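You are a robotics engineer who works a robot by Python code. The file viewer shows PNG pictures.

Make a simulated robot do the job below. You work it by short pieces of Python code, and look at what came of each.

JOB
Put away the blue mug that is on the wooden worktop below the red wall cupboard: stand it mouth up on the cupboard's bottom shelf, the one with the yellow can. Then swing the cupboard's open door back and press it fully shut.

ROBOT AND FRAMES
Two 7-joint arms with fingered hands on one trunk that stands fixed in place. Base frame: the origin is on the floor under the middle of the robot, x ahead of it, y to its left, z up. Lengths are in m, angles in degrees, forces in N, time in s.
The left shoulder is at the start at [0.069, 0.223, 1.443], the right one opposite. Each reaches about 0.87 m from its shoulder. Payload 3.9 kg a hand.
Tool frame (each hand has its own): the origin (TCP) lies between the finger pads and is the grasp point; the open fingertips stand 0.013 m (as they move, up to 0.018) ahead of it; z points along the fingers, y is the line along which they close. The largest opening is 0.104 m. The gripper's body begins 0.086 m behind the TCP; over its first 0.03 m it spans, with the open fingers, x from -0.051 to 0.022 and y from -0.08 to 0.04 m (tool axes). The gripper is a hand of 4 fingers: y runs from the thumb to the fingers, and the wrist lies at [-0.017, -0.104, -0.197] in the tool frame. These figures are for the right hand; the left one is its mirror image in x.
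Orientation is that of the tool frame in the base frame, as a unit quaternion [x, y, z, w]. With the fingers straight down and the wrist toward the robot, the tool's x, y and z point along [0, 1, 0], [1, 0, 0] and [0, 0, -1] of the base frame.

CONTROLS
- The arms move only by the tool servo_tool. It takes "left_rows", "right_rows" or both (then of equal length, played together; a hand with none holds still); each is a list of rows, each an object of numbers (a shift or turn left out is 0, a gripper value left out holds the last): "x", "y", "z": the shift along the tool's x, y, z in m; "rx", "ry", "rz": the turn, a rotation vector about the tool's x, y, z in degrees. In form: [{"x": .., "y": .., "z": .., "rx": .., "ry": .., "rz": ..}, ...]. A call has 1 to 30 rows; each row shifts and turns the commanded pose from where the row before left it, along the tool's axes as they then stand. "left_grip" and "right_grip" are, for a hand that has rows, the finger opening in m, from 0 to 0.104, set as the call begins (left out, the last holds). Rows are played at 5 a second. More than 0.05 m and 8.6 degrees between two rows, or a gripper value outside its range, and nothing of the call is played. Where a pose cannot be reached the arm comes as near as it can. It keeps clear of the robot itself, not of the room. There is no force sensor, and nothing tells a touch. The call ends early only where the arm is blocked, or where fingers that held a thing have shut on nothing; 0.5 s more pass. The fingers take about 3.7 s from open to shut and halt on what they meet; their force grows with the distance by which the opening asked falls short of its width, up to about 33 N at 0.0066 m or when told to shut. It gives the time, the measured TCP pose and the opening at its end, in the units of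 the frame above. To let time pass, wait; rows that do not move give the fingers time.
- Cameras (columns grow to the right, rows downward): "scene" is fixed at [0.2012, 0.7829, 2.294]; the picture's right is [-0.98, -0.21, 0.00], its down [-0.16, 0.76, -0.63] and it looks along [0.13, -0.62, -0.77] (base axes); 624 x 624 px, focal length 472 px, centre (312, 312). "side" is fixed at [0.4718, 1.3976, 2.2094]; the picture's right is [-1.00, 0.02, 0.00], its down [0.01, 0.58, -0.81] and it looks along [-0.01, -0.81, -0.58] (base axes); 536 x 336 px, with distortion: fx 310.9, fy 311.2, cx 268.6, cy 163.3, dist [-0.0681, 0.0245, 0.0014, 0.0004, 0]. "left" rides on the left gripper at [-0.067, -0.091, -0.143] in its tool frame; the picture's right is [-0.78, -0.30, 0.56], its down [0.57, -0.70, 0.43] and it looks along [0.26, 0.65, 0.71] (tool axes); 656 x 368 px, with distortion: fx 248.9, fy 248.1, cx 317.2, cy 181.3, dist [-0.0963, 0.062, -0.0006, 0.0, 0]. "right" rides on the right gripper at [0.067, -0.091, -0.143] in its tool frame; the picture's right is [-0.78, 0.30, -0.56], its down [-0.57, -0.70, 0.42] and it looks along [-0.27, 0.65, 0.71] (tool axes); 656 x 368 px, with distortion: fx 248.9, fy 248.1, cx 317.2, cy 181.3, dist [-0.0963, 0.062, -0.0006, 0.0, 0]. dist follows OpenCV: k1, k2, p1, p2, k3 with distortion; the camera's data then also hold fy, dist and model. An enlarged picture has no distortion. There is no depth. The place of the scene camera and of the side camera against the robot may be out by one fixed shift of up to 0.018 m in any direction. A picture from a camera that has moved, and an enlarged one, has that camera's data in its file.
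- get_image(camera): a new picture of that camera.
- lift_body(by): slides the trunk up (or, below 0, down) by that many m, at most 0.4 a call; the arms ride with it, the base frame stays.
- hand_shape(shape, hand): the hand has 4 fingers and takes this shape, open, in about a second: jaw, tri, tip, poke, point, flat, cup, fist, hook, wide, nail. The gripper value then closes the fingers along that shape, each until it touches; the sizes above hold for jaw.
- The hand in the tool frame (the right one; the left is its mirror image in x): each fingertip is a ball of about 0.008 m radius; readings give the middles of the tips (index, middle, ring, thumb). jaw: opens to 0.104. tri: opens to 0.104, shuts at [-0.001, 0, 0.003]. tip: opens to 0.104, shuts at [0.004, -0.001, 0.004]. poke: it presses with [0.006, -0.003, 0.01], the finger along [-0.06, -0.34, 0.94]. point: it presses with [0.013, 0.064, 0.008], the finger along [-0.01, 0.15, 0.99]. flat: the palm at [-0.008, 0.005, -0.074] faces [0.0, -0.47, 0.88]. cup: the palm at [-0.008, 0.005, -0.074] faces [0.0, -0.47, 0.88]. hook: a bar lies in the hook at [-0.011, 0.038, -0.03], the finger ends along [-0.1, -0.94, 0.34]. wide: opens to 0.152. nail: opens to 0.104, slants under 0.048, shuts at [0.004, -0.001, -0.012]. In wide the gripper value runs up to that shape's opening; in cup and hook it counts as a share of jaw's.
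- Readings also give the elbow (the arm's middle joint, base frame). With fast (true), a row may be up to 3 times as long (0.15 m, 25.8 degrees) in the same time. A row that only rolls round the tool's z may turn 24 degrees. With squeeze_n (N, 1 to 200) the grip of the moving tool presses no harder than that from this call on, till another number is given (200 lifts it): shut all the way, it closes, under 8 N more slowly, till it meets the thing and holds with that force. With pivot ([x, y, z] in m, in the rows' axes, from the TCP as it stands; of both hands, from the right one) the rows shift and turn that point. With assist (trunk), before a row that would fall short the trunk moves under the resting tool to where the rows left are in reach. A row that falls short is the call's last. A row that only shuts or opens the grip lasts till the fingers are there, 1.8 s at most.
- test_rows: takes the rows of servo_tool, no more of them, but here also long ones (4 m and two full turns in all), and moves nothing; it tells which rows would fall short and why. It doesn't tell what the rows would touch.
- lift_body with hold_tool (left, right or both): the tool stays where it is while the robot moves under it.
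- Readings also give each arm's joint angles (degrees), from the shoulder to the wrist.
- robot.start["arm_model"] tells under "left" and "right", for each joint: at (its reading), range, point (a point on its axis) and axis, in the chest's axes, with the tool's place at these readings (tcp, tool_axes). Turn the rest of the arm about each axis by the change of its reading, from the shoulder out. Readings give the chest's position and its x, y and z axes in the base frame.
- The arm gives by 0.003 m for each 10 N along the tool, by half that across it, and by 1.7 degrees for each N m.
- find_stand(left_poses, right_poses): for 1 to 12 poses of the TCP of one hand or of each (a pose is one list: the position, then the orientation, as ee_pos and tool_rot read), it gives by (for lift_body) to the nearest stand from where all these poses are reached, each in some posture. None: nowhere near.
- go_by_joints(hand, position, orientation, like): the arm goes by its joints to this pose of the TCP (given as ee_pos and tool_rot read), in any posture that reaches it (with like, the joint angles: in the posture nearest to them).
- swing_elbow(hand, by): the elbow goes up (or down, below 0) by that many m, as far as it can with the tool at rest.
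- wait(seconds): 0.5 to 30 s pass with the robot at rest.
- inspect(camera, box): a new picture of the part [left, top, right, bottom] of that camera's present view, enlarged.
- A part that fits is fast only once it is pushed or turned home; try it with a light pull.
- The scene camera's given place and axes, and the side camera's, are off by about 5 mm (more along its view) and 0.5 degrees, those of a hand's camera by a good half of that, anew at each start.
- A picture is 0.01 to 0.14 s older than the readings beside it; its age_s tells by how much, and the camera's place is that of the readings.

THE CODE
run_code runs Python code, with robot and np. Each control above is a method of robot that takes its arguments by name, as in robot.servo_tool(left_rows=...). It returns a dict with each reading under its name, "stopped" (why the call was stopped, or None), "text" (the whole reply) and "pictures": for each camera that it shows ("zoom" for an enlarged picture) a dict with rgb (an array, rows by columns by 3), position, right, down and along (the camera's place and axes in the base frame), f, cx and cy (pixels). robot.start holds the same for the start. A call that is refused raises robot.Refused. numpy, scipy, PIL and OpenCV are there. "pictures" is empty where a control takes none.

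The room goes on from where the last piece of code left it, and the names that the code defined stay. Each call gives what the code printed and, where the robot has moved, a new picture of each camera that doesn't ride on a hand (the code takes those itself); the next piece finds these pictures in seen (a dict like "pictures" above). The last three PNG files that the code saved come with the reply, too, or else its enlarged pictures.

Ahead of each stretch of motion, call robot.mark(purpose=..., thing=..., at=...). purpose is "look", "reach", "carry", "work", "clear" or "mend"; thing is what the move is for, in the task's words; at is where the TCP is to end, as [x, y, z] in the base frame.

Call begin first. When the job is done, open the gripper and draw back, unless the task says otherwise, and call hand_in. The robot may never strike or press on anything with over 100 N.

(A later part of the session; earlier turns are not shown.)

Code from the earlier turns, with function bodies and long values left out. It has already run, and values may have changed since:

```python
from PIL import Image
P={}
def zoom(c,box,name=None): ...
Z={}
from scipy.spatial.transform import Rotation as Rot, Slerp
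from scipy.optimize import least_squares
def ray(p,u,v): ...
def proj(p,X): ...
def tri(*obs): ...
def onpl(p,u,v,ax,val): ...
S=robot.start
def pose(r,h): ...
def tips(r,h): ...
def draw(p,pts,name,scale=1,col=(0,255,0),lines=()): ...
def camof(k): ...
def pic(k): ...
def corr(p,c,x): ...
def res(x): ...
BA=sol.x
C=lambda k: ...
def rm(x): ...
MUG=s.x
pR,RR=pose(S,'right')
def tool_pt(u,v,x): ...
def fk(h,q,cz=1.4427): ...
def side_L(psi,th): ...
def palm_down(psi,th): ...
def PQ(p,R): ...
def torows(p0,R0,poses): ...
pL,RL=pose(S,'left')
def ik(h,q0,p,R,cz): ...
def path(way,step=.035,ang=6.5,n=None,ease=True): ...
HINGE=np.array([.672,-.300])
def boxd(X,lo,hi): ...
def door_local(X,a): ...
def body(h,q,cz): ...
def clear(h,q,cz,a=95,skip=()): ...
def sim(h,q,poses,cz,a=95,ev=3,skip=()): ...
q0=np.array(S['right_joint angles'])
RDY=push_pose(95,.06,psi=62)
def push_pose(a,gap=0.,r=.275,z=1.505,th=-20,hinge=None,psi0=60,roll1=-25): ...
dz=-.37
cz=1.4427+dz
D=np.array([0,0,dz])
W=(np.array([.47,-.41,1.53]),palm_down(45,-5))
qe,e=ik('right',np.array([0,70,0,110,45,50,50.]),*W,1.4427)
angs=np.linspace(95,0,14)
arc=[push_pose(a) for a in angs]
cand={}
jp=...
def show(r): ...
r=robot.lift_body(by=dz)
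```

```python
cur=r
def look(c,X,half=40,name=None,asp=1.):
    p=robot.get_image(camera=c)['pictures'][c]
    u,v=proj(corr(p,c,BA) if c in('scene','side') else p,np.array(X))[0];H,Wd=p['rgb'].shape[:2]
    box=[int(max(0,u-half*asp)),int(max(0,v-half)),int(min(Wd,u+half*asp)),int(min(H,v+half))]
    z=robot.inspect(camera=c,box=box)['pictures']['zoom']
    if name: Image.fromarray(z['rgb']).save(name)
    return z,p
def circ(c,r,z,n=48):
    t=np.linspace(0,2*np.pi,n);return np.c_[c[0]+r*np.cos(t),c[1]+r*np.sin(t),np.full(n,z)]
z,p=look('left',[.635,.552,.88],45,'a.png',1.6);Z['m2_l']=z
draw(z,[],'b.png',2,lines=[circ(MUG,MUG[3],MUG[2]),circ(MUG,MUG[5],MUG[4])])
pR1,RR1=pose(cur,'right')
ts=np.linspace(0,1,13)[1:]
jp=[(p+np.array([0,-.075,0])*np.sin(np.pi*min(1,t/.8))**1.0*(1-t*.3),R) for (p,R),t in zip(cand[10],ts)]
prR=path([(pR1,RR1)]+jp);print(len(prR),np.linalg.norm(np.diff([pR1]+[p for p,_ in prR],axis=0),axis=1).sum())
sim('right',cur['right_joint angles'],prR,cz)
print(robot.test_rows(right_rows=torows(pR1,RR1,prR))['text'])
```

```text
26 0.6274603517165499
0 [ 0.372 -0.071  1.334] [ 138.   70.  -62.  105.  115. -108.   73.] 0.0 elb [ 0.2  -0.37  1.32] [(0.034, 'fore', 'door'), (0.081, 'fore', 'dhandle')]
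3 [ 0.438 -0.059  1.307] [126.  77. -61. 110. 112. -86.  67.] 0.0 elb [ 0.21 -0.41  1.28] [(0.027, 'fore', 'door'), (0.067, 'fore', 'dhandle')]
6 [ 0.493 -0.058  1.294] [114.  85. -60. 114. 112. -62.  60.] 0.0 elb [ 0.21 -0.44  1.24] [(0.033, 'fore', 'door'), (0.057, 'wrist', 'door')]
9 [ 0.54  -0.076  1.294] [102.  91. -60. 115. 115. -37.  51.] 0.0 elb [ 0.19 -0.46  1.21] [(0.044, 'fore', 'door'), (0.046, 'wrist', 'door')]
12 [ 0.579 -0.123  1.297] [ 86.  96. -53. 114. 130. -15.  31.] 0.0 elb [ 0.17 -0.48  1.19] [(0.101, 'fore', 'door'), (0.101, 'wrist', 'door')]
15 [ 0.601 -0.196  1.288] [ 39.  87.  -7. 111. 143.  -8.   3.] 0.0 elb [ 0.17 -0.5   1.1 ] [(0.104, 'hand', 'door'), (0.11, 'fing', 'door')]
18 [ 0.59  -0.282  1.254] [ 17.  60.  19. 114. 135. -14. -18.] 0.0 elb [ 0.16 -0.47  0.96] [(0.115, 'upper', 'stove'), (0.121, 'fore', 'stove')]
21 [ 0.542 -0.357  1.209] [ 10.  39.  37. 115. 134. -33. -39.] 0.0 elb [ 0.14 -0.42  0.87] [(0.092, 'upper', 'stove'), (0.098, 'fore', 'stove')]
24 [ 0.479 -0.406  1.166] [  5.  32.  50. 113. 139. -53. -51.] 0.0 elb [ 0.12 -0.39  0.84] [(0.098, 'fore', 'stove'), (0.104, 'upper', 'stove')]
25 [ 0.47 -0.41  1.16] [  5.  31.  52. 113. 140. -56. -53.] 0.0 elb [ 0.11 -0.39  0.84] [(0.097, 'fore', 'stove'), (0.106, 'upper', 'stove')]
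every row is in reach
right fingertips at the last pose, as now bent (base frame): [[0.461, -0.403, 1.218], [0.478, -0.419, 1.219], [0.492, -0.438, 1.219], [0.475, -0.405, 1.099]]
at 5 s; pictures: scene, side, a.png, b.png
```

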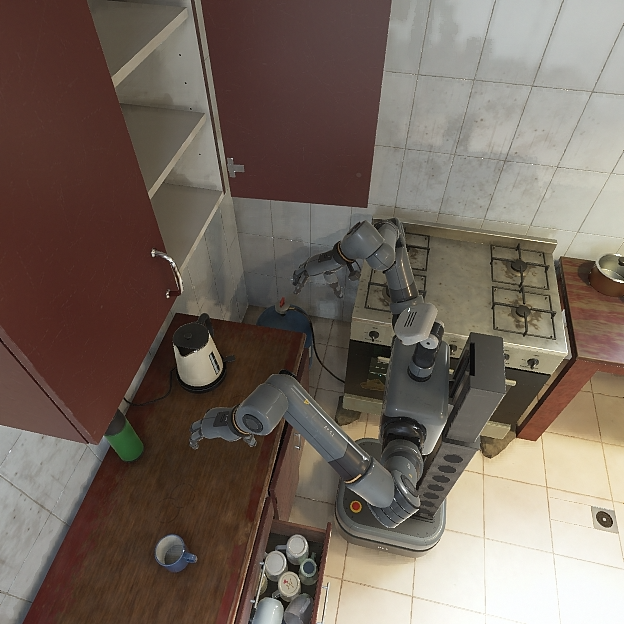

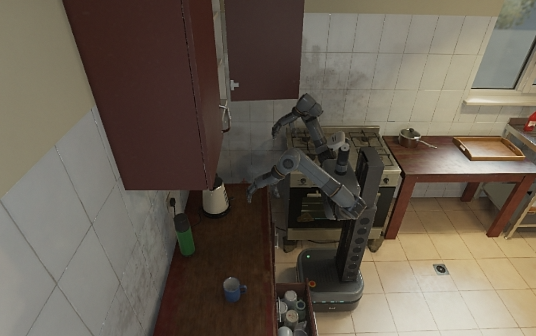

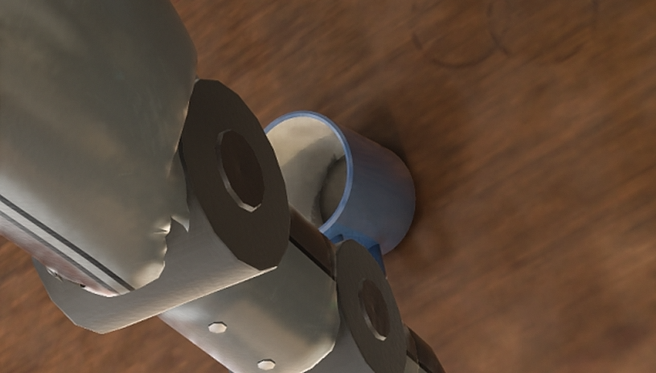

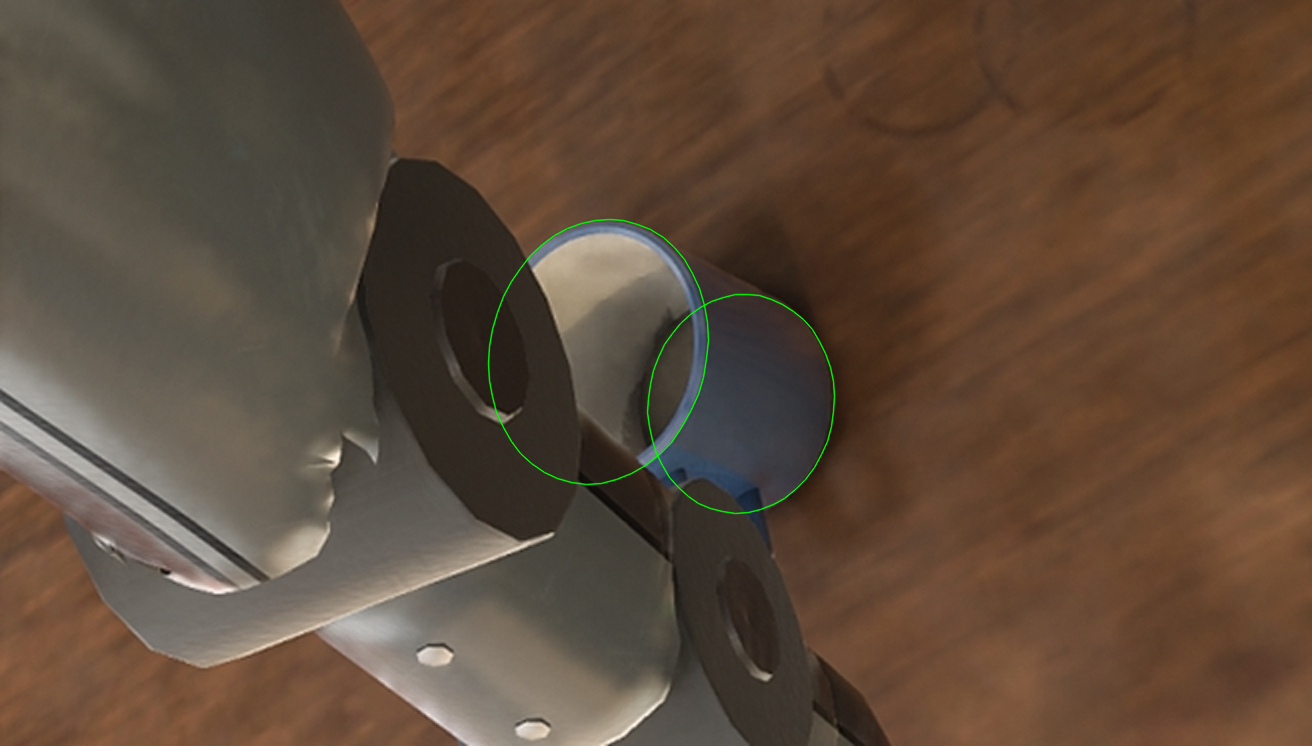

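```python
prR=path([(pR1,RR1)]+cand[10]);rows=torows(pR1,RR1,prR)
t=robot.test_rows(right_rows=rows)['text'];print(len(rows),t)
assert t.startswith('every')
robot.mark(purpose='reach',thing="cupboard's open door",at=[float(v) for v in prR[-1][0]])
cur=robot.servo_tool(right_rows=rows);show(cur)
```

```text
26 every row is in reach
right fingertips at the last pose, as now bent (base frame): [[0.461, -0.403, 1.218], [0.478, -0.419, 1.219], [0.492, -0.439, 1.219], [0.475, -0.406, 1.099]]
stopped: stopped in row 21 (right hand): the arm was blocked; the commanded pose is now the measured one clock 9.8
  left_ee_pos [0.4812, 0.3709, 1.3044]
  left_tool_rot [0.707, 0.708, 0.0, 0.0]
  left_gripper_width 0.1035
  left_joint angles [-3.8, 133.6, 42.7, 81.1, 122.9, -88.4, 19.6]
  left_elbow [0.0966, 0.4181, 1.2836]
  right_ee_pos [0.5815, -0.2838, 1.247]
  right_tool_rot [0.345, 0.59, 0.727, 0.069]
  right_gripper_width 0.1035
  right_joint angles [14.1, 61.6, 4.6, 112.6, 28.1, 13.9, 79.8]
  right_elbow [0.1566, -0.4714, 0.951]
  chest position [0.0003, 0.0003, 1.0726]
at 10 s; pictures: scene, side
```

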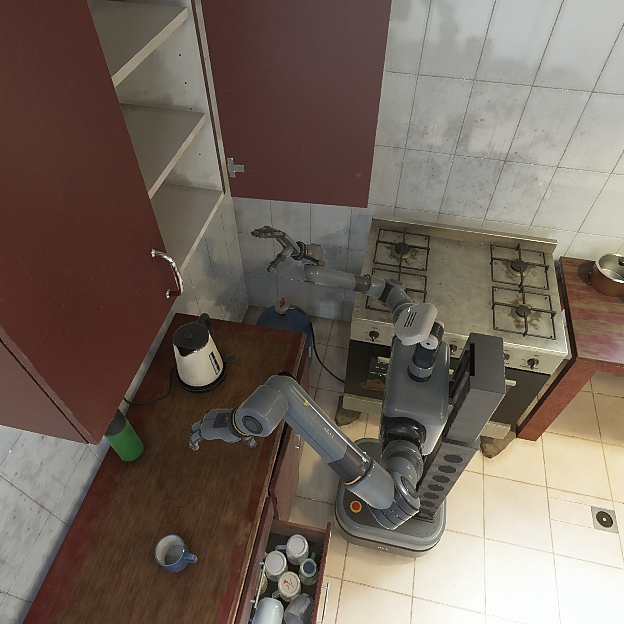

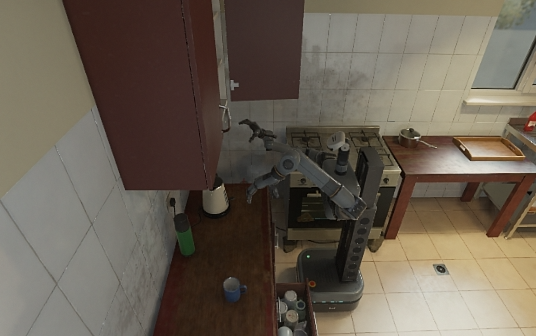

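```python
print(cur['text'])
Z['s_sc']=zoom('scene',[335,210,475,350],'a.png')
Z['s_sd']=zoom('side',[275,120,400,195],'b.png')
Z['s2_sc']=zoom('scene',[440,230,580,370],'c.png')
```

```text
clock: 9.8
left_ee_pos: [0.4812, 0.3709, 1.3044]
left_tool_rot: [0.707, 0.708, 0.0, 0.0]
left_gripper_width: 0.1035
left_shape: jaw
left_fingertips: [[-0.0122, 0.0595, 0.0023], [0.0107, 0.0597, 0.004], [0.0354, 0.0593, 0.0005], [-0.0003, -0.0599, 0.001]]
left_joint angles: [-3.8, 133.6, 42.7, 81.1, 122.9, -88.4, 19.6]
left_elbow: [0.0966, 0.4181, 1.2836]
right_ee_pos: [0.5815, -0.2838, 1.247]
right_tool_rot: [0.345, 0.59, 0.727, 0.069]
right_gripper_width: 0.1035
right_shape: jaw
right_fingertips: [[0.0128, 0.0596, 0.0037], [-0.0109, 0.0602, 0.0043], [-0.0347, 0.0595, 0.0005], [-0.0001, -0.06, 0.0003]]
right_joint angles: [14.1, 61.6, 4.6, 112.6, 28.1, 13.9, 79.8]
right_elbow: [0.1566, -0.4714, 0.951]
right joints allow a turn about the tool's z of: [190.0, -320.0]
trunk travel left (down, up): [-0.526, 0.414]
chest position: [0.0003, 0.0003, 1.0726]
chest axes: [[1.0, 0.0003, -0.0002], [-0.0003, 1.0, -0.0013], [0.0002, 0.0013, 1.0]]
stopped in row 21 (right hand): the arm was blocked; the commanded pose is now the measured one
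scene (624, 624, 3) {'position': array([0.2012, 0.7829, 2.294 ]), 'right': array([-0.9776, -0.2103,  0.    ]), 'down': array([-0.163 ,  0.7575, -0.6321]), 'along': array([ 0.133 , -0.618 , -0.7749]), 'f': 2105.5, 'cx': -102.5, 'cy': 454.6, 'age_s': 0.035}
side (332, 536, 3) {'position': array([0.4718, 1.3976, 2.2094]), 'right': array([-0.9999,  0.017 ,  0.    ]), 'down': array([ 0.0099,  0.5803, -0.8143]), 'along': array([-0.0139, -0.8142, -0.5804]), 'f': 1315.2, 'cx': -27.1, 'cy': 191.1, 'age_s': 0.035}
scene (624, 624, 3) {'position': array([0.2012, 0.7829, 2.294 ]), 'right': array([-0.9776, -0.2103,  0.    ]), 'down': array([-0.163 ,  0.7575, -0.6321]), 'along': array([ 0.133 , -0.618 , -0.7749]), 'f': 2105.5, 'cx': -570.5, 'cy': 365.5, 'age_s': 0.035}
at 10 s; pictures: a.png, b.png, c.png
```

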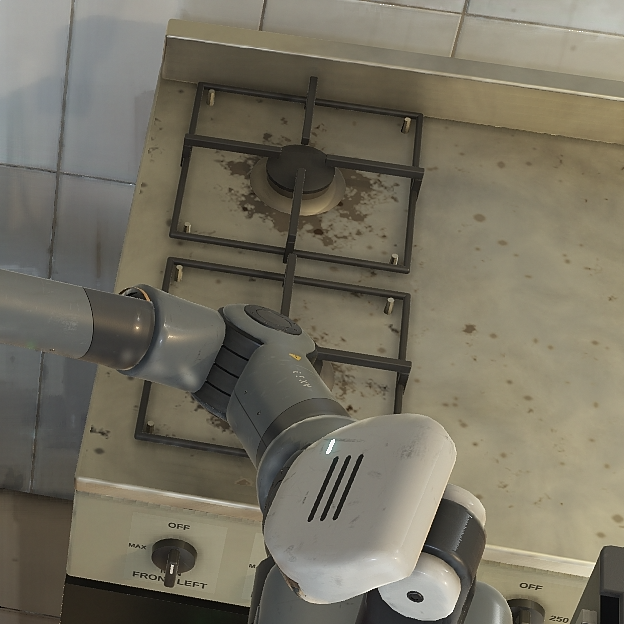

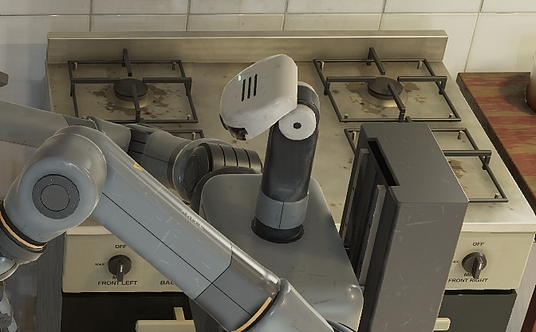

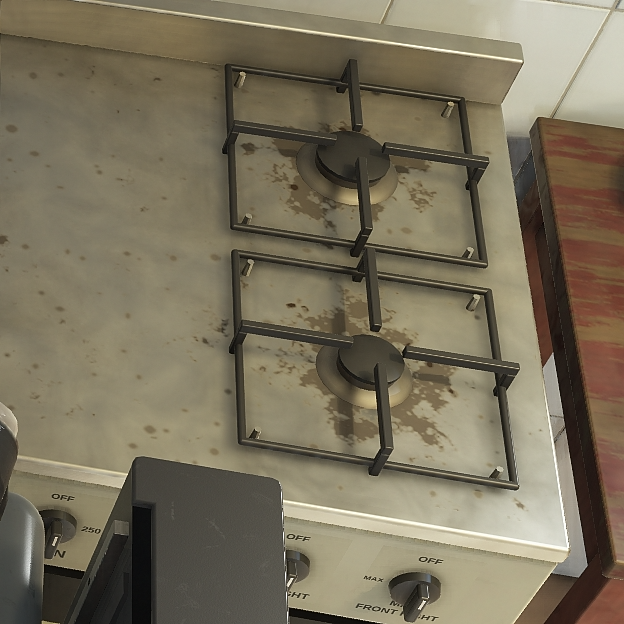

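```python
for n,a,b in [('back L',('s_sc',168,19),('s_sd',49,32)),('burner BL',('s_sc',301,168),('s_sd',130,86)),('grate BL corner',('s_sc',200,83),('s_sd',69,62)),('knob FL',('s_sc',173,562),('s_sd',119,267)),('burner BR',('s2_sc',352,154),('s_sd',385,85)),('grate FR corner',('s2_sc',518,487),('s_sd',507,201)),('knob FR',('s2_sc',417,594),('s_sd',475,263)),('back R',('s2_sc',521,44),('s_sd',443,30))]:
    print(n,tri((C(a[0]),*a[1:]),(C(b[0]),*b[1:])))
a=P['scene']['rgb'].astype(float);b=robot.get_image(camera='scene')['pictures']['scene']['rgb'].astype(float)
Image.fromarray(np.clip(np.abs(a-b)*4,0,255).astype(np.uint8)).resize((1248,1248)).save('a.png')
p=robot.get_image(camera='right')['pictures']['right'];Image.fromarray(p['rgb']).resize((1312,736),Image.LANCZOS).save('b.png')
pts=fk('right',cur['right_joint angles'],cur['chest position'][2])[2];print(pts)
for i in range(16,23): print(i+1,prR[i][0])
draw(C('s_sc'),pts,'c.png',2)
```

```text
back L (array([ 0.2907, -0.9731,  0.9077]), [0.0017, 0.0017])
burner BL (array([ 0.1357, -0.8283,  0.8646]), [0.0013, 0.0013])
grate BL corner (array([ 0.2485, -0.9492,  0.8505]), [0.0009, 0.0009])
knob FL (array([ 0.1946, -0.395 ,  0.7596]), [0.001, 0.001])
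burner BR (array([-0.3667, -0.8328,  0.862 ]), [0.001, 0.001])
grate FR corner (array([-0.487 , -0.4638,  0.8471]), [0.0002, 0.0002])
knob FR (array([-0.4284, -0.3965,  0.7623]), [0.0005, 0.0005])
back R (array([-0.524 , -0.9911,  0.8965]), [0.0009, 0.0009])
[[ 0.0698 -0.1537  1.0727]
 [ 0.0748 -0.223   1.0733]
 [ 0.0899 -0.2987  1.0338]
 [ 0.1535 -0.4745  0.9507]
 [ 0.2579 -0.4582  0.991 ]
 [ 0.4481 -0.4228  1.1326]
 [ 0.4837 -0.397   1.1656]]
17 [ 0.6024 -0.2062  1.2757]
18 [ 0.5979 -0.2393  1.2655]
19 [ 0.5897 -0.2711  1.2539]
20 [ 0.5783 -0.3013  1.2409]
21 [ 0.563  -0.3293  1.2267]
22 [ 0.5447 -0.3545  1.2115]
23 [ 0.5229 -0.3767  1.1953]
at 10 s; pictures: a.png, b.png, c.png
```

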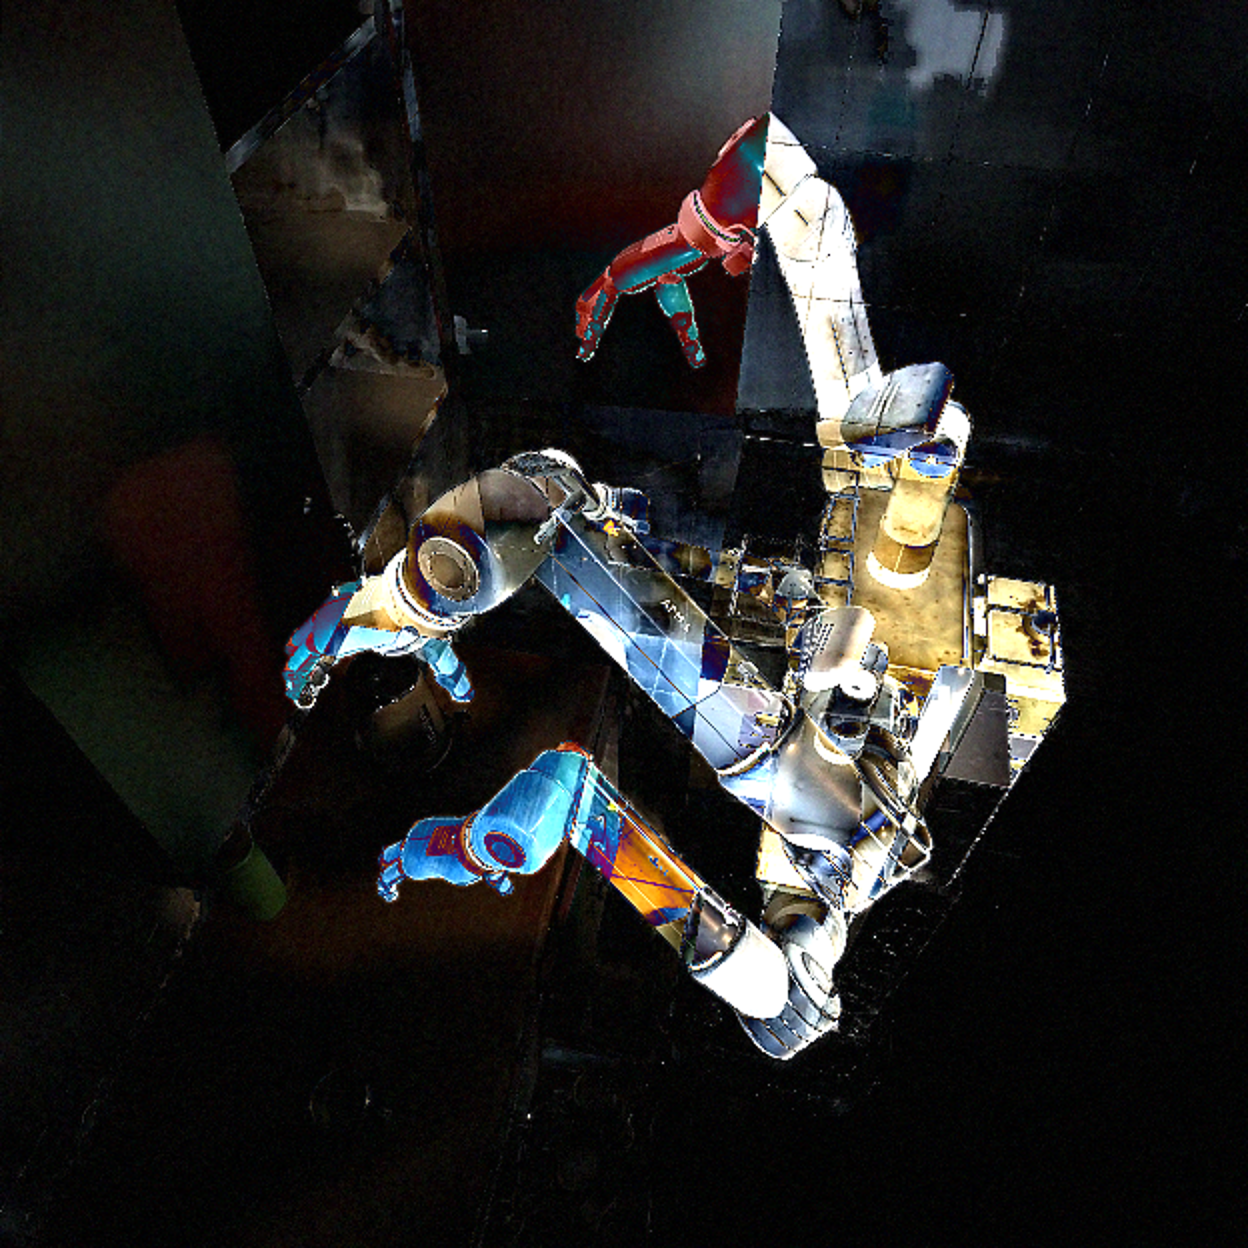

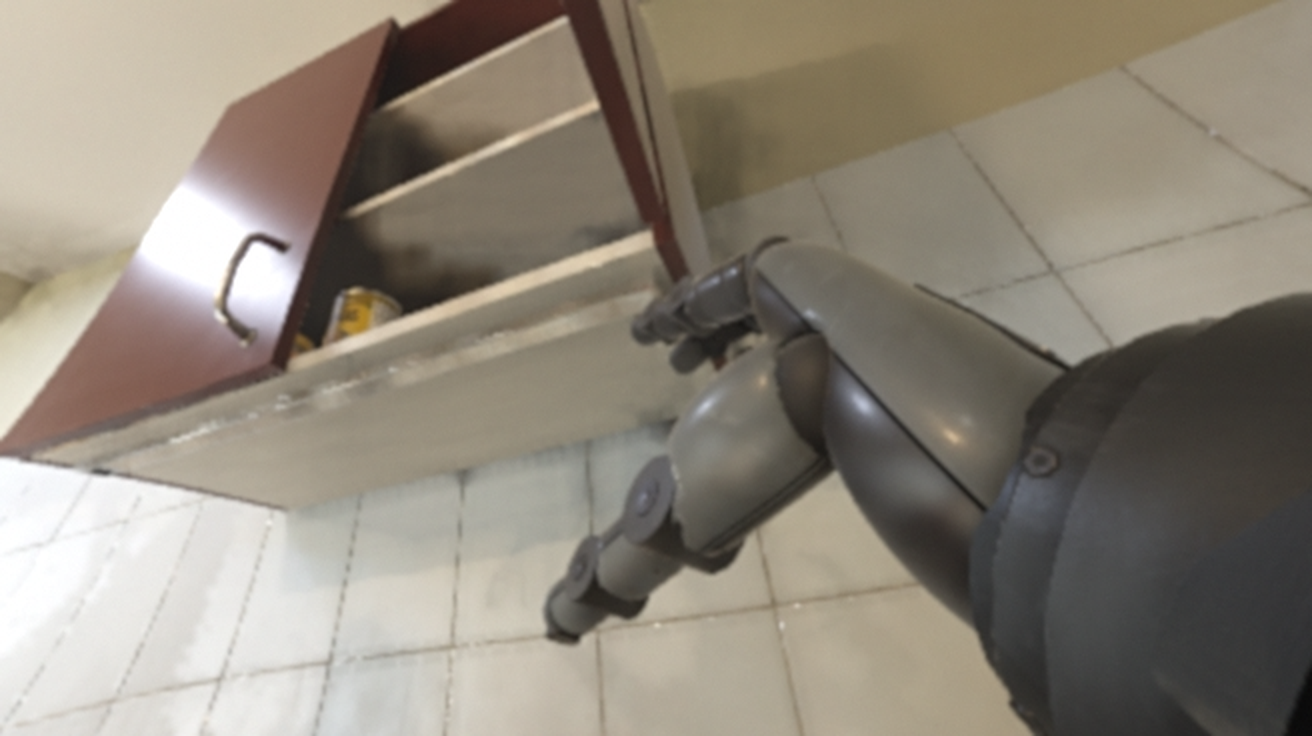

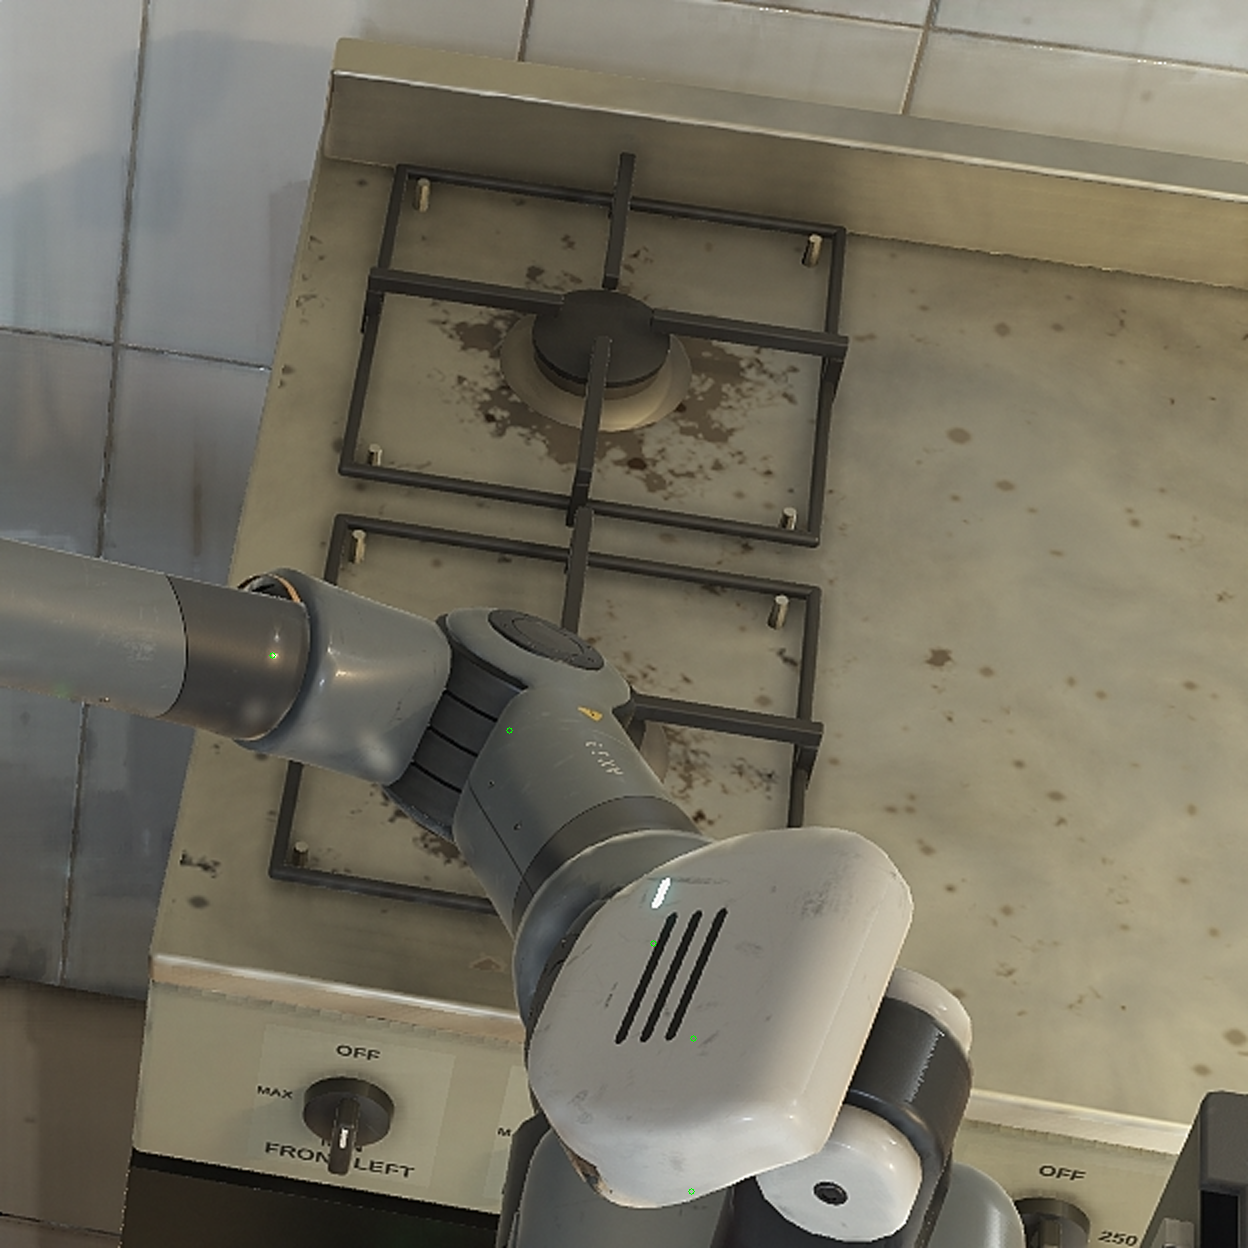

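```python
def body(h,q,cz):
    p,R,pts=fk(h,q,cz);sg=1 if h=='right' else -1
    L=lambda a,b:np.linspace(a,b,10)
    tp=lambda v:p+R.apply(np.array(v)*[sg,1,1])
    return {'upper':(L(pts[1],pts[3]),.075),'fore':(L(pts[3],pts[5]),.06),'wrist':(L(pts[5],tp([-.017,-.06,-.14])),.055),'cam':(tp([[.067,-.091,-.143]]),.03),
      'hand':(np.vstack([L(tp([x,-.05,-.13]),tp([x,.03,-.08])) for x in (.005,-.032)]),.022),
      'fing':(np.vstack([L(tp([x,.03,-.08]),tp([x,.06,0])) for x in (.012,-.036)]+[L(tp([0,-.03,-.07]),tp([0,-.06,0]))]),.013)}
BOX={'cdoor':([.671,.10,1.45],[1,.5,2.2]),'chandle':([.622,.133,1.485],[.671,.157,1.635]),'shelf':([.69,-.3,1.45],[1,.5,1.467]),'shelf2':([.70,-.3,1.682],[1,.5,1.702]),'sidewall':([.69,-.3,1.45],[1,-.28,2.2]),
 'can':([.722,.06,1.46],[.8,.137,1.58]),'top':([.44,-.31,0],[1,1.5,.83]),'stove':([-.55,-1.1,0],[.31,-.40,.88]),'knobs':([-.55,-.42,.7],[.31,-.37,.81]),'drawer':([.18,.27,0],[.46,.9,.66]),'kettle':([.67,-.2,.8],[.88,.07,1.08]),'flask':([.86,.25,.8],[.94,.33,1.09])}
def clear(h,q,cz,a=95,skip=()):
    out={}
    for n,(X,r) in body(h,q,cz).items():
        if n in skip: continue
        Dl=door_local(X,a)
        for m,d in [('door',boxd(Dl,[0,0,1.45],[.40,.018,2.2])),('dhandle',boxd(Dl,[.343,-.048,1.485],[.367,0,1.635]))]+[(m,boxd(X,*b)) for m,b in BOX.items()]:
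            out[m]=min(out.get(m,(9,)),(round(float(d.min()-r),3),n,m))
    return sorted(out.values())[:2]
def swing(h,q,by,cz):
    q=np.array(q,float);p,R,pts=fk(h,q,cz);z0=pts[3][2]
    for s in np.linspace(0,1,9)[1:]:
        qq=q.copy()
        def f(q):
            pp,R2,pt=fk(h,q,cz);return np.r_[(pp-p)*1000,(R2*R.inv()).as_rotvec()*300,(pt[3][2]-z0-s*by)*1000,(q-qq)*.02]
        q=least_squares(f,q).x
    return q
pR2,RR2=pose(cur,'right')
for by in (.07,.10):
    q=swing('right',cur['right_joint angles'],by,cz);print(by,q,fk('right',q,cz)[2][3])
    W=(np.array([.48,-.41,1.57]),palm_down(48,-5))
    pr=path([(pR2,RR2),(W[0]+D,W[1])],step=.03)
    q=sim('right',q,pr,cz,ev=1)
    print('up',clear('right',q,1.4427),clear('right',q,1.35))
    q=sim('right',q,path([W,arc[0]]),1.4427,ev=10)
    sim('right',q,arc,1.4427,angs,ev=3,skip=('fing',))
```

```text
0.07 [  8.9126  77.9084   4.5515 117.2904  71.1074  20.4888  48.7514] [ 0.1239 -0.5044  1.0208]
0 [ 0.576 -0.291  1.244] [  6.  79.   6. 117.  69.  23.  50.] 0.0 elb [ 0.12 -0.51  1.02] [(0.069, 'upper', 'stove'), (0.133, 'fing', 'door')]
1 [ 0.564 -0.306  1.239] [  0.  80.   9. 117.  65.  27.  52.] 0.0 elb [ 0.1  -0.51  1.03] [(0.074, 'upper', 'stove'), (0.138, 'fing', 'door')]
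2 [ 0.547 -0.326  1.231] [ -7.  81.  14. 116.  59.  33.  55.] 0.0 elb [ 0.08 -0.51  1.03] [(0.077, 'upper', 'stove'), (0.147, 'fing', 'door')]
3 [ 0.531 -0.347  1.224] [-13.  80.  18. 114.  54.  39.  56.] 0.0 elb [ 0.06 -0.51  1.03] [(0.076, 'upper', 'stove'), (0.157, 'fing', 'door')]
4 [ 0.514 -0.367  1.216] [-19.  79.  21. 112.  49.  44.  58.] 0.0 elb [ 0.05 -0.51  1.03] [(0.073, 'upper', 'stove'), (0.155, 'upper', 'knobs')]
5 [ 0.498 -0.388  1.208] [-22.  78.  24. 110.  45.  49.  58.] 0.0 elb [ 0.04 -0.51  1.02] [(0.07, 'upper', 'stove'), (0.152, 'upper', 'knobs')]
6 [ 0.486 -0.403  1.203] [-25.  77.  25. 108.  42.  53.  58.] 0.0 elb [ 0.03 -0.51  1.02] [(0.067, 'upper', 'stove'), (0.15, 'upper', 'knobs')]
7 [ 0.48 -0.41  1.2 ] [-26.  76.  26. 107.  41.  55.  58.] 0.0 elb [ 0.03 -0.51  1.02] [(0.066, 'upper', 'stove'), (0.149, 'upper', 'knobs')]
up [(0.059, 'cam', 'dhandle'), (0.075, 'fing', 'door')] [(0.075, 'fing', 'door'), (0.103, 'hand', 'dhandle')]
0 [ 0.474 -0.404  1.562] [-26.  75.  25. 109.  40.  56.  57.] 0.0 elb [ 0.02 -0.5   1.38] [(0.057, 'cam', 'dhandle'), (0.069, 'fing', 'door')]
6 [ 0.399 -0.325  1.447] [-28.  60.   5. 119.  33.  74.  47.] 0.0 elb [-0.01 -0.47  1.31] [(-0.002, 'fing', 'door'), (0.016, 'fing', 'dhandle')]
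0 [ 0.399 -0.325  1.447] [-28.  60.   5. 119.  33.  74.  47.] 0.0 elb [-0.01 -0.47  1.31] [(0.023, 'hand', 'dhandle'), (0.047, 'hand', 'door')]
3 [ 0.411 -0.222  1.446] [-23.  51.  -5. 132.  27.  57.  22.] 0.0 elb [-0.01 -0.44  1.27] [(0.033, 'hand', 'dhandle'), (0.053, 'hand', 'door')]
6 [ 0.463 -0.131  1.446] [ -9.  36. -20. 132.  20.  40.  -1.] 0.0 elb [ 0.05 -0.39  1.2 ] [(0.043, 'hand', 'dhandle'), (0.057, 'hand', 'door')]
9 [ 0.545 -0.067  1.446] [  6.  20. -26. 120.  15.  29. -18.] 0.0 elb [ 0.13 -0.31  1.17] [(0.054, 'hand', 'dhandle'), (0.058, 'hand', 'door')]
12 [ 0.646 -0.04   1.447] [ 20.   8. -23. 102.  12.  26. -32.] 0.0 elb [ 0.2  -0.25  1.18] [(0.056, 'hand', 'door'), (0.066, 'hand', 'dhandle')]
13 [ 0.681 -0.04   1.448] [ 24.   6. -21.  95.  12.  26. -36.] 0.0 elb [ 0.22 -0.23  1.19] [(0.055, 'hand', 'door'), (0.069, 'hand', 'dhandle')]
0.1 [  7.3999  84.3384   3.4946 117.5459  78.9535  25.4239  45.2572] [ 0.1162 -0.5096  1.0508]
0 [ 0.576 -0.291  1.244] [  4.  85.   5. 118.  77.  27.  46.] 0.0 elb [ 0.11 -0.51  1.05] [(0.097, 'upper', 'stove'), (0.133, 'fing', 'door')]
1 [ 0.564 -0.306  1.239] [ -2.  85.   9. 117.  72.  31.  49.] 0.0 elb [ 0.09 -0.51  1.05] [(0.099, 'upper', 'stove'), (0.138, 'fing', 'door')]
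2 [ 0.547 -0.326  1.231] [-10.  85.  15. 116.  65.  36.  52.] 0.0 elb [ 0.08 -0.51  1.05] [(0.096, 'upper', 'stove'), (0.147, 'fing', 'door')]
3 [ 0.531 -0.347  1.224] [-16.  84.  19. 115.  58.  41.  54.] 0.0 elb [ 0.06 -0.51  1.05] [(0.092, 'upper', 'stove'), (0.157, 'fing', 'door')]
4 [ 0.514 -0.367  1.216] [-21.  82.  22. 113.  53.  46.  55.] 0.0 elb [ 0.05 -0.51  1.04] [(0.088, 'upper', 'stove'), (0.166, 'upper', 'knobs')]
5 [ 0.498 -0.388  1.208] [-25.  80.  25. 110.  48.  51.  56.] 0.0 elb [ 0.03 -0.51  1.04] [(0.083, 'upper', 'stove'), (0.163, 'upper', 'knobs')]
6 [ 0.486 -0.403  1.203] [-27.  79.  26. 109.  45.  54.  56.] 0.0 elb [ 0.03 -0.51  1.03] [(0.08, 'upper', 'stove'), (0.16, 'upper', 'knobs')]
7 [ 0.48 -0.41  1.2 ] [-28.  79.  27. 108.  44.  56.  56.] 0.0 elb [ 0.02 -0.51  1.03] [(0.078, 'upper', 'stove'), (0.159, 'upper', 'knobs')]
up [(0.059, 'cam', 'dhandle'), (0.075, 'fing', 'door')] [(0.075, 'fing', 'door'), (0.103, 'hand', 'dhandle')]
0 [ 0.474 -0.404  1.562] [-29.  77.  26. 109.  44.  57.  55.] 0.0 elb [ 0.02 -0.51  1.4 ] [(0.057, 'cam', 'dhandle'), (0.069, 'fing', 'door')]
6 [ 0.399 -0.325  1.447] [-29.  64.   4. 120.  36.  75.  45.] 0.0 elb [-0.01 -0.48  1.33] [(-0.002, 'fing', 'door'), (0.016, 'fing', 'dhandle')]
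0 [ 0.399 -0.325  1.447] [-29.  64.   4. 120.  36.  75.  45.] 0.0 elb [-0.01 -0.48  1.33] [(0.023, 'hand', 'dhandle'), (0.047, 'hand', 'door')]
3 [ 0.411 -0.222  1.446] [-23.  54.  -6. 133.  30.  59.  19.] 0.0 elb [-0.   -0.45  1.28] [(0.033, 'hand', 'dhandle'), (0.053, 'hand', 'door')]
6 [ 0.463 -0.131  1.446] [ -8.  40. -21. 133.  25.  41.  -5.] 0.0 elb [ 0.05 -0.4   1.21] [(0.043, 'hand', 'dhandle'), (0.057, 'hand', 'door')]
9 [ 0.545 -0.067  1.446] [  6.  23. -27. 121.  21.  29. -23.] 0.0 elb [ 0.13 -0.32  1.18] [(0.054, 'hand', 'dhandle'), (0.058, 'hand', 'door')]
12 [ 0.646 -0.04   1.447] [ 20.  10. -24. 103.  18.  26. -36.] 0.0 elb [ 0.2  -0.26  1.18] [(0.056, 'hand', 'door'), (0.066, 'hand', 'dhandle')]
13 [ 0.681 -0.04   1.448] [ 25.   8. -22.  96.  18.  26. -40.] 0.0 elb [ 0.22 -0.24  1.19] [(0.055, 'hand', 'door'), (0.069, 'hand', 'dhandle')]
at 10 s; pictures: none, as the robot has not moved
```

```python
robot.mark(purpose='mend',thing='right elbow off the stove',at=[float(v) for v in pR2])
cur=robot.swing_elbow(hand='right',by=.09);show(cur)
if cur['stopped'] is None and cur['right_elbow'][2]>1.015:
    pR2,RR2=pose(cur,'right')
    pr=path([(pR2,RR2),(W[0]+D,W[1])],step=.028);rows=torows(pR2,RR2,pr)
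    q=sim('right',cur['right_joint angles'],pr,cur['chest position'][2],ev=4)
    t=robot.test_rows(right_rows=rows)['text'];print(t)
    if t.startswith('every') and fk('right',q,cur['chest position'][2])[2][3][2]>1.0:
        robot.mark(purpose='reach',thing="cupboard's open door",at=[float(v) for v in pr[-1][0]])
        cur=robot.servo_tool(right_rows=rows);show(cur)
```

```text
stopped: None clock 11.3
  left_ee_pos [0.4806, 0.3695, 1.3051]
  left_tool_rot [0.707, 0.707, 0.001, 0.0]
  left_gripper_width 0.1035
  left_joint angles [-3.9, 133.8, 42.7, 80.7, 123.0, -88.5, 19.4]
  left_elbow [0.0975, 0.419, 1.2863]
  right_ee_pos [0.5832, -0.2848, 1.2481]
  right_tool_rot [0.345, 0.588, 0.728, 0.067]
  right_gripper_width 0.1035
  right_joint angles [8.1, 83.2, 3.5, 117.4, 78.3, 24.4, 45.5]
  right_elbow [0.1146, -0.5109, 1.0455]
  chest position [0.0006, -0.0011, 1.0724]
0 [ 0.578 -0.291  1.246] [  6.  84.   5. 117.  76.  26.  47.] 0.0 elb [ 0.11 -0.51  1.05] [(0.093, 'upper', 'stove'), (0.132, 'fing', 'door')]
4 [ 0.524 -0.356  1.221] [-18.  83.  20. 114.  55.  43.  55.] 0.0 elb [ 0.06 -0.51  1.04] [(0.088, 'upper', 'stove'), (0.161, 'fing', 'door')]
8 [ 0.48 -0.41  1.2 ] [-28.  78.  27. 108.  43.  56.  57.] 0.0 elb [ 0.02 -0.51  1.03] [(0.076, 'upper', 'stove'), (0.157, 'upper', 'knobs')]
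every row is in reach
right fingertips at the last pose, as now bent (base frame): [[0.469, -0.404, 1.259], [0.486, -0.419, 1.26], [0.502, -0.438, 1.26], [0.484, -0.406, 1.14]]
stopped: None clock 13.6
  left_ee_pos [0.4806, 0.3696, 1.305]
  left_tool_rot [0.707, 0.707, 0.001, 0.0]
  left_gripper_width 0.1035
  left_joint angles [-3.8, 133.6, 42.7, 81.0, 122.9, -88.4, 19.6]
  left_elbow [0.101, 0.4174, 1.2858]
  right_ee_pos [0.479, -0.412, 1.1993]
  right_tool_rot [0.239, 0.63, 0.689, 0.265]
  right_gripper_width 0.1035
  right_joint angles [-28.4, 78.4, 26.8, 107.4, 43.3, 56.5, 56.7]
  right_elbow [0.0231, -0.5089, 1.0325]
  chest position [-0.0001, -0.0, 1.073]
at 14 s; pictures: scene, side
```

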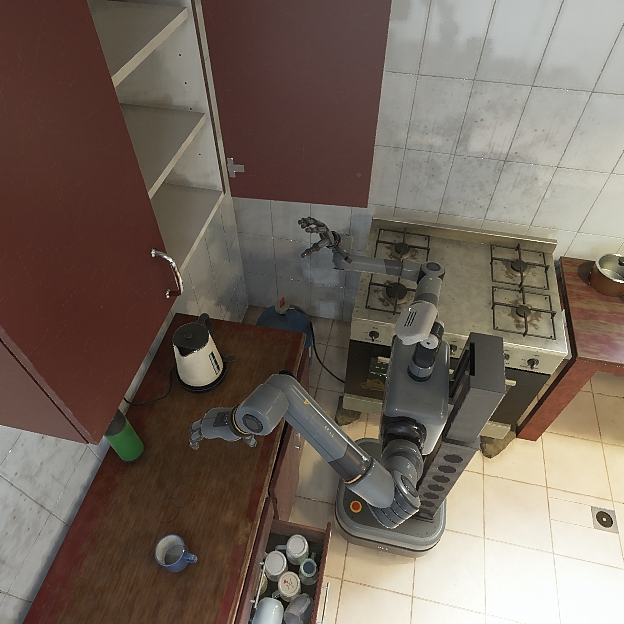

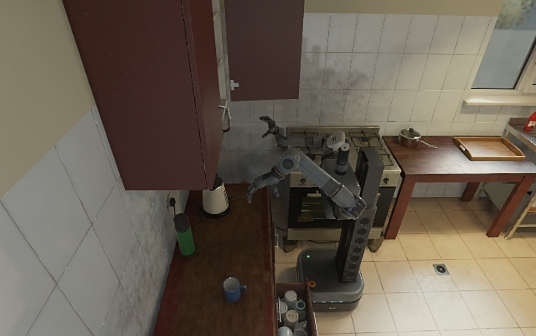

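```python
Z['s3_sc']=zoom('scene',[335,210,475,350],'a.png')
Z['dr_sc']=zoom('scene',[225,495,354,624],'b.png')
Z['dr_sd']=zoom('side',[250,266,362,336],'c.png')
```

```text
scene (624, 624, 3) {'position': array([0.2012, 0.7829, 2.294 ]), 'right': array([-0.9776, -0.2103,  0.    ]), 'down': array([-0.163 ,  0.7575, -0.6321]), 'along': array([ 0.133 , -0.618 , -0.7749]), 'f': 2105.5, 'cx': -102.5, 'cy': 454.6, 'age_s': 0.018}
scene (624, 624, 3) {'position': array([0.2012, 0.7829, 2.294 ]), 'right': array([-0.9776, -0.2103,  0.    ]), 'down': array([-0.163 ,  0.7575, -0.6321]), 'along': array([ 0.133 , -0.618 , -0.7749]), 'f': 2285.0, 'cx': 420.8, 'cy': -885.2, 'age_s': 0.018}
side (332, 536, 3) {'position': array([0.4718, 1.3976, 2.2094]), 'right': array([-0.9999,  0.017 ,  0.    ]), 'down': array([ 0.0099,  0.5803, -0.8143]), 'along': array([-0.0139, -0.8142, -0.5804]), 'f': 1412.1, 'cx': 94.0, 'cy': -468.9, 'age_s': 0.018}
at 14 s; pictures: a.png, b.png, c.png
```

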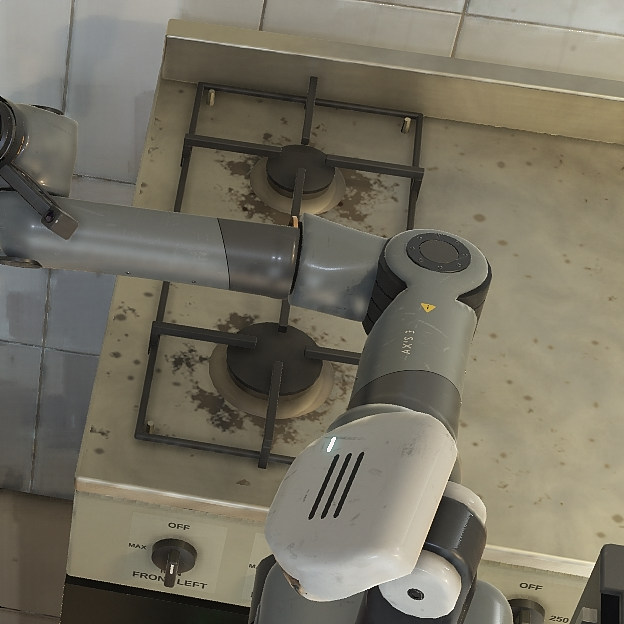

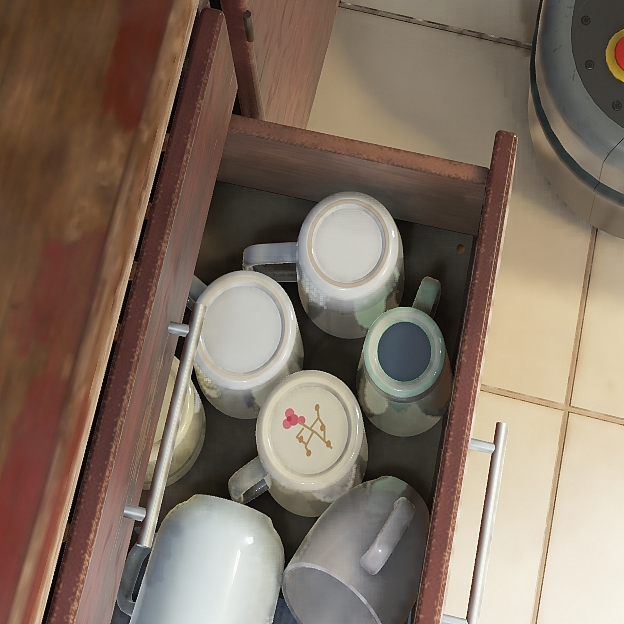

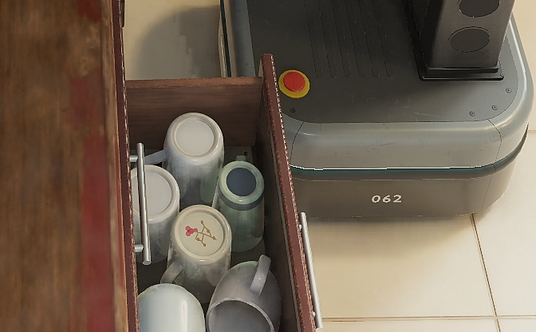

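```python
for n,a,b in [('drawer corner',(506,133),(267,55)),('cup',(310,425),(201,231)),('upper handle',(200,305),(140,145)),('lower handle',(501,424),(303,213))]:
    print(n,tri((C('dr_sc'),*a),(C('dr_sd'),*b)))
print('worktop edge',onpl(C('dr_sc'),125,240,2,.823),onpl(C('dr_sd'),112,150,2,.823))
BOX['top']=([.42,-.31,0],[1,1.5,.83]);BOX['uh']=([.38,.3,0],[.45,.9,.79])
pL1,RL1=pose(cur,'left')
G=(np.array([.639,.552,.889]),side_L(-6,30))
PRE=(G[0]-G[1].apply([0,0,.105]),G[1])
pl=path([(pL1,RL1),(np.array([.51,.52,1.04]),side_L(-20,42)*Rot.identity()),PRE]) if False else path([(pL1,RL1),PRE])
qL=sim('left',cur['left_joint angles'],pl+path([PRE,G]),cz)
print(robot.test_rows(left_rows=torows(pL1,RL1,pl+[G]))['text'])
print('up',clear('left',qL,1.4427))
PL=(np.array([.778,-.08,1.55]),side_L(-38,30))
car=path([(G[0]-D,G[1]),(np.array([.54,.27,1.42]),side_L(-24,30)),(np.array([.59,.01,1.55]),PL[1]),PL])
sim('left',qL,car,1.4427,ev=2)
```

```text
drawer corner (array([0.2346, 0.3006, 0.5881]), [0.001, 0.001])
cup (array([0.3312, 0.4973, 0.5244]), [0.0005, 0.0005])
upper handle (array([0.4069, 0.4682, 0.6637]), [0.0008, 0.0008])
lower handle (array([0.2029, 0.4658, 0.5056]), [0.0015, 0.0015])
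worktop edge [0.4406 0.4736 0.823 ] [0.4422 0.5684 0.823 ]
0 [0.482 0.374 1.297] [ -2. 131.  42.  84. 121. -87.  22.] 0.0 elb [0.1  0.43 1.28] [(0.154, 'hand', 'cdoor'), (0.171, 'hand', 'shelf')]
3 [0.494 0.406 1.236] [  2. 110.  41. 103. 100. -84.  43.] 0.0 elb [0.09 0.49 1.19] [(0.186, 'hand', 'cdoor'), (0.201, 'hand', 'shelf')]
6 [0.506 0.442 1.168] [ -4.  90.  44. 117.  79. -82.  60.] 0.0 elb [0.08 0.51 1.09] [(0.238, 'hand', 'cdoor'), (0.251, 'hand', 'shelf')]
9 [0.519 0.477 1.101] [-12.  75.  41. 124.  59. -75.  76.] 0.0 elb [0.06 0.51 1.02] [(0.246, 'fing', 'top'), (0.287, 'fing', 'uh')]
12 [0.531 0.513 1.033] [-15.  64.  32. 126.  37. -67.  93.] 0.0 elb [0.04 0.49 0.96] [(0.174, 'fing', 'top'), (0.227, 'fing', 'uh')]
15 [0.544 0.549 0.966] [-13.  51.  21. 121.  15. -62. 110.] 0.0 elb [0.04 0.45 0.9 ] [(0.095, 'fing', 'top'), (0.159, 'fing', 'uh')]
18 [0.559 0.56  0.936] [ -9.  46.  17. 116.   7. -59. 116.] 0.0 elb [0.05 0.44 0.88] [(0.061, 'fing', 'top'), (0.134, 'fing', 'uh')]
21 [0.629 0.553 0.895] [  3.  43.   7. 101.  -0. -54. 119.] 0.0 elb [0.11 0.42 0.87] [(0.021, 'fing', 'top'), (0.099, 'fore', 'uh')]
22 [0.639 0.552 0.889] [  5.  43.   6.  98.  -1. -53. 119.] 0.0 elb [0.12 0.42 0.87] [(0.015, 'fing', 'top'), (0.092, 'fore', 'uh')]
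every row is in reach
left fingertips at the last pose, as now bent (base frame): [[0.653, 0.609, 0.897], [0.642, 0.611, 0.877], [0.627, 0.613, 0.858], [0.633, 0.492, 0.888]]
up [(0.115, 'cam', 'cdoor'), (0.132, 'cam', 'shelf')]
0 [0.633 0.543 1.265] [  4.  43.   6. 101.  -1. -55. 119.] 0.0 elb [0.12 0.42 1.24] [(0.119, 'cam', 'cdoor'), (0.137, 'cam', 'shelf')]
2 [0.605 0.496 1.293] [ -1.  43.   7. 114.   1. -61. 118.] 0.0 elb [0.09 0.42 1.23] [(0.143, 'cam', 'cdoor'), (0.157, 'fing', 'shelf')]
4 [0.578 0.441 1.325] [ -3.  43.   7. 126.   2. -69. 117.] 0.0 elb [0.08 0.42 1.23] [(0.123, 'fing', 'cdoor'), (0.134, 'fing', 'shelf')]
6 [0.557 0.385 1.357] [ -2.  44.   4. 135.   3. -77. 118.] 0.0 elb [0.09 0.43 1.24] [(0.11, 'fing', 'cdoor'), (0.124, 'fing', 'shelf')]
8 [0.545 0.329 1.388] [  4.  46.  -0. 141.   5. -86. 119.] 0.0 elb [0.12 0.43 1.24] [(0.1, 'fing', 'cdoor'), (0.117, 'fing', 'shelf')]
10 [0.54  0.272 1.419] [ 17.  24.  -5. 142.  -7. -98. 101.] 0.1 elb [0.19 0.33 1.2 ] [(0.09, 'fing', 'cdoor'), (0.109, 'fing', 'shelf')]
12 [0.543 0.21  1.454] [  29.   22.  -12.  140.   -8. -106.  103.] 0.0 elb [0.24 0.31 1.22] [(0.082, 'fing', 'cdoor'), (0.098, 'fing', 'chandle')]
14 [0.551 0.144 1.493] [  42.   19.  -18.  135.   -8. -113.  105.] 0.0 elb [0.3  0.28 1.26] [(0.036, 'fing', 'chandle'), (0.07, 'fing', 'cdoor')]
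16 [0.565 0.081 1.527] [  51.    4.  -19.  125.  -17. -113.   98.] 0.0 elb [0.32 0.2  1.28] [(0.006, 'fing', 'chandle'), (0.054, 'fing', 'cdoor')]
18 [0.582 0.028 1.548] [  58.    1.  -21.  116.  -16. -111.  101.] 0.0 elb [0.33 0.17 1.31] [(0.037, 'fing', 'chandle'), (0.043, 'fing', 'cdoor')]
20 [ 0.607 -0.011  1.55 ] [  61.   -1.  -22.  107.  -15. -107.  104.] 0.0 elb [0.34 0.15 1.32] [(0.054, 'fing', 'cdoor'), (0.065, 'fing', 'can')]
22 [ 0.662 -0.044  1.55 ] [ 67.  -2. -22.  93. -14. -98. 108.] 0.0 elb [0.35 0.14 1.35] [(0.039, 'fing', 'shelf'), (0.046, 'fing', 'can')]
24 [ 0.735 -0.07   1.55 ] [ 75.  -2. -21.  73. -10. -86. 112.] 0.0 elb [0.36 0.13 1.39] [(0.039, 'fing', 'shelf'), (0.042, 'hand', 'can')]
26 [ 0.778 -0.08   1.55 ] [ 82.  -2. -21.  58.  -8. -78. 115.] 0.0 elb [0.36 0.12 1.42] [(0.019, 'cam', 'shelf2'), (0.039, 'fing', 'shelf')]
at 14 s; pictures: scene, side
```

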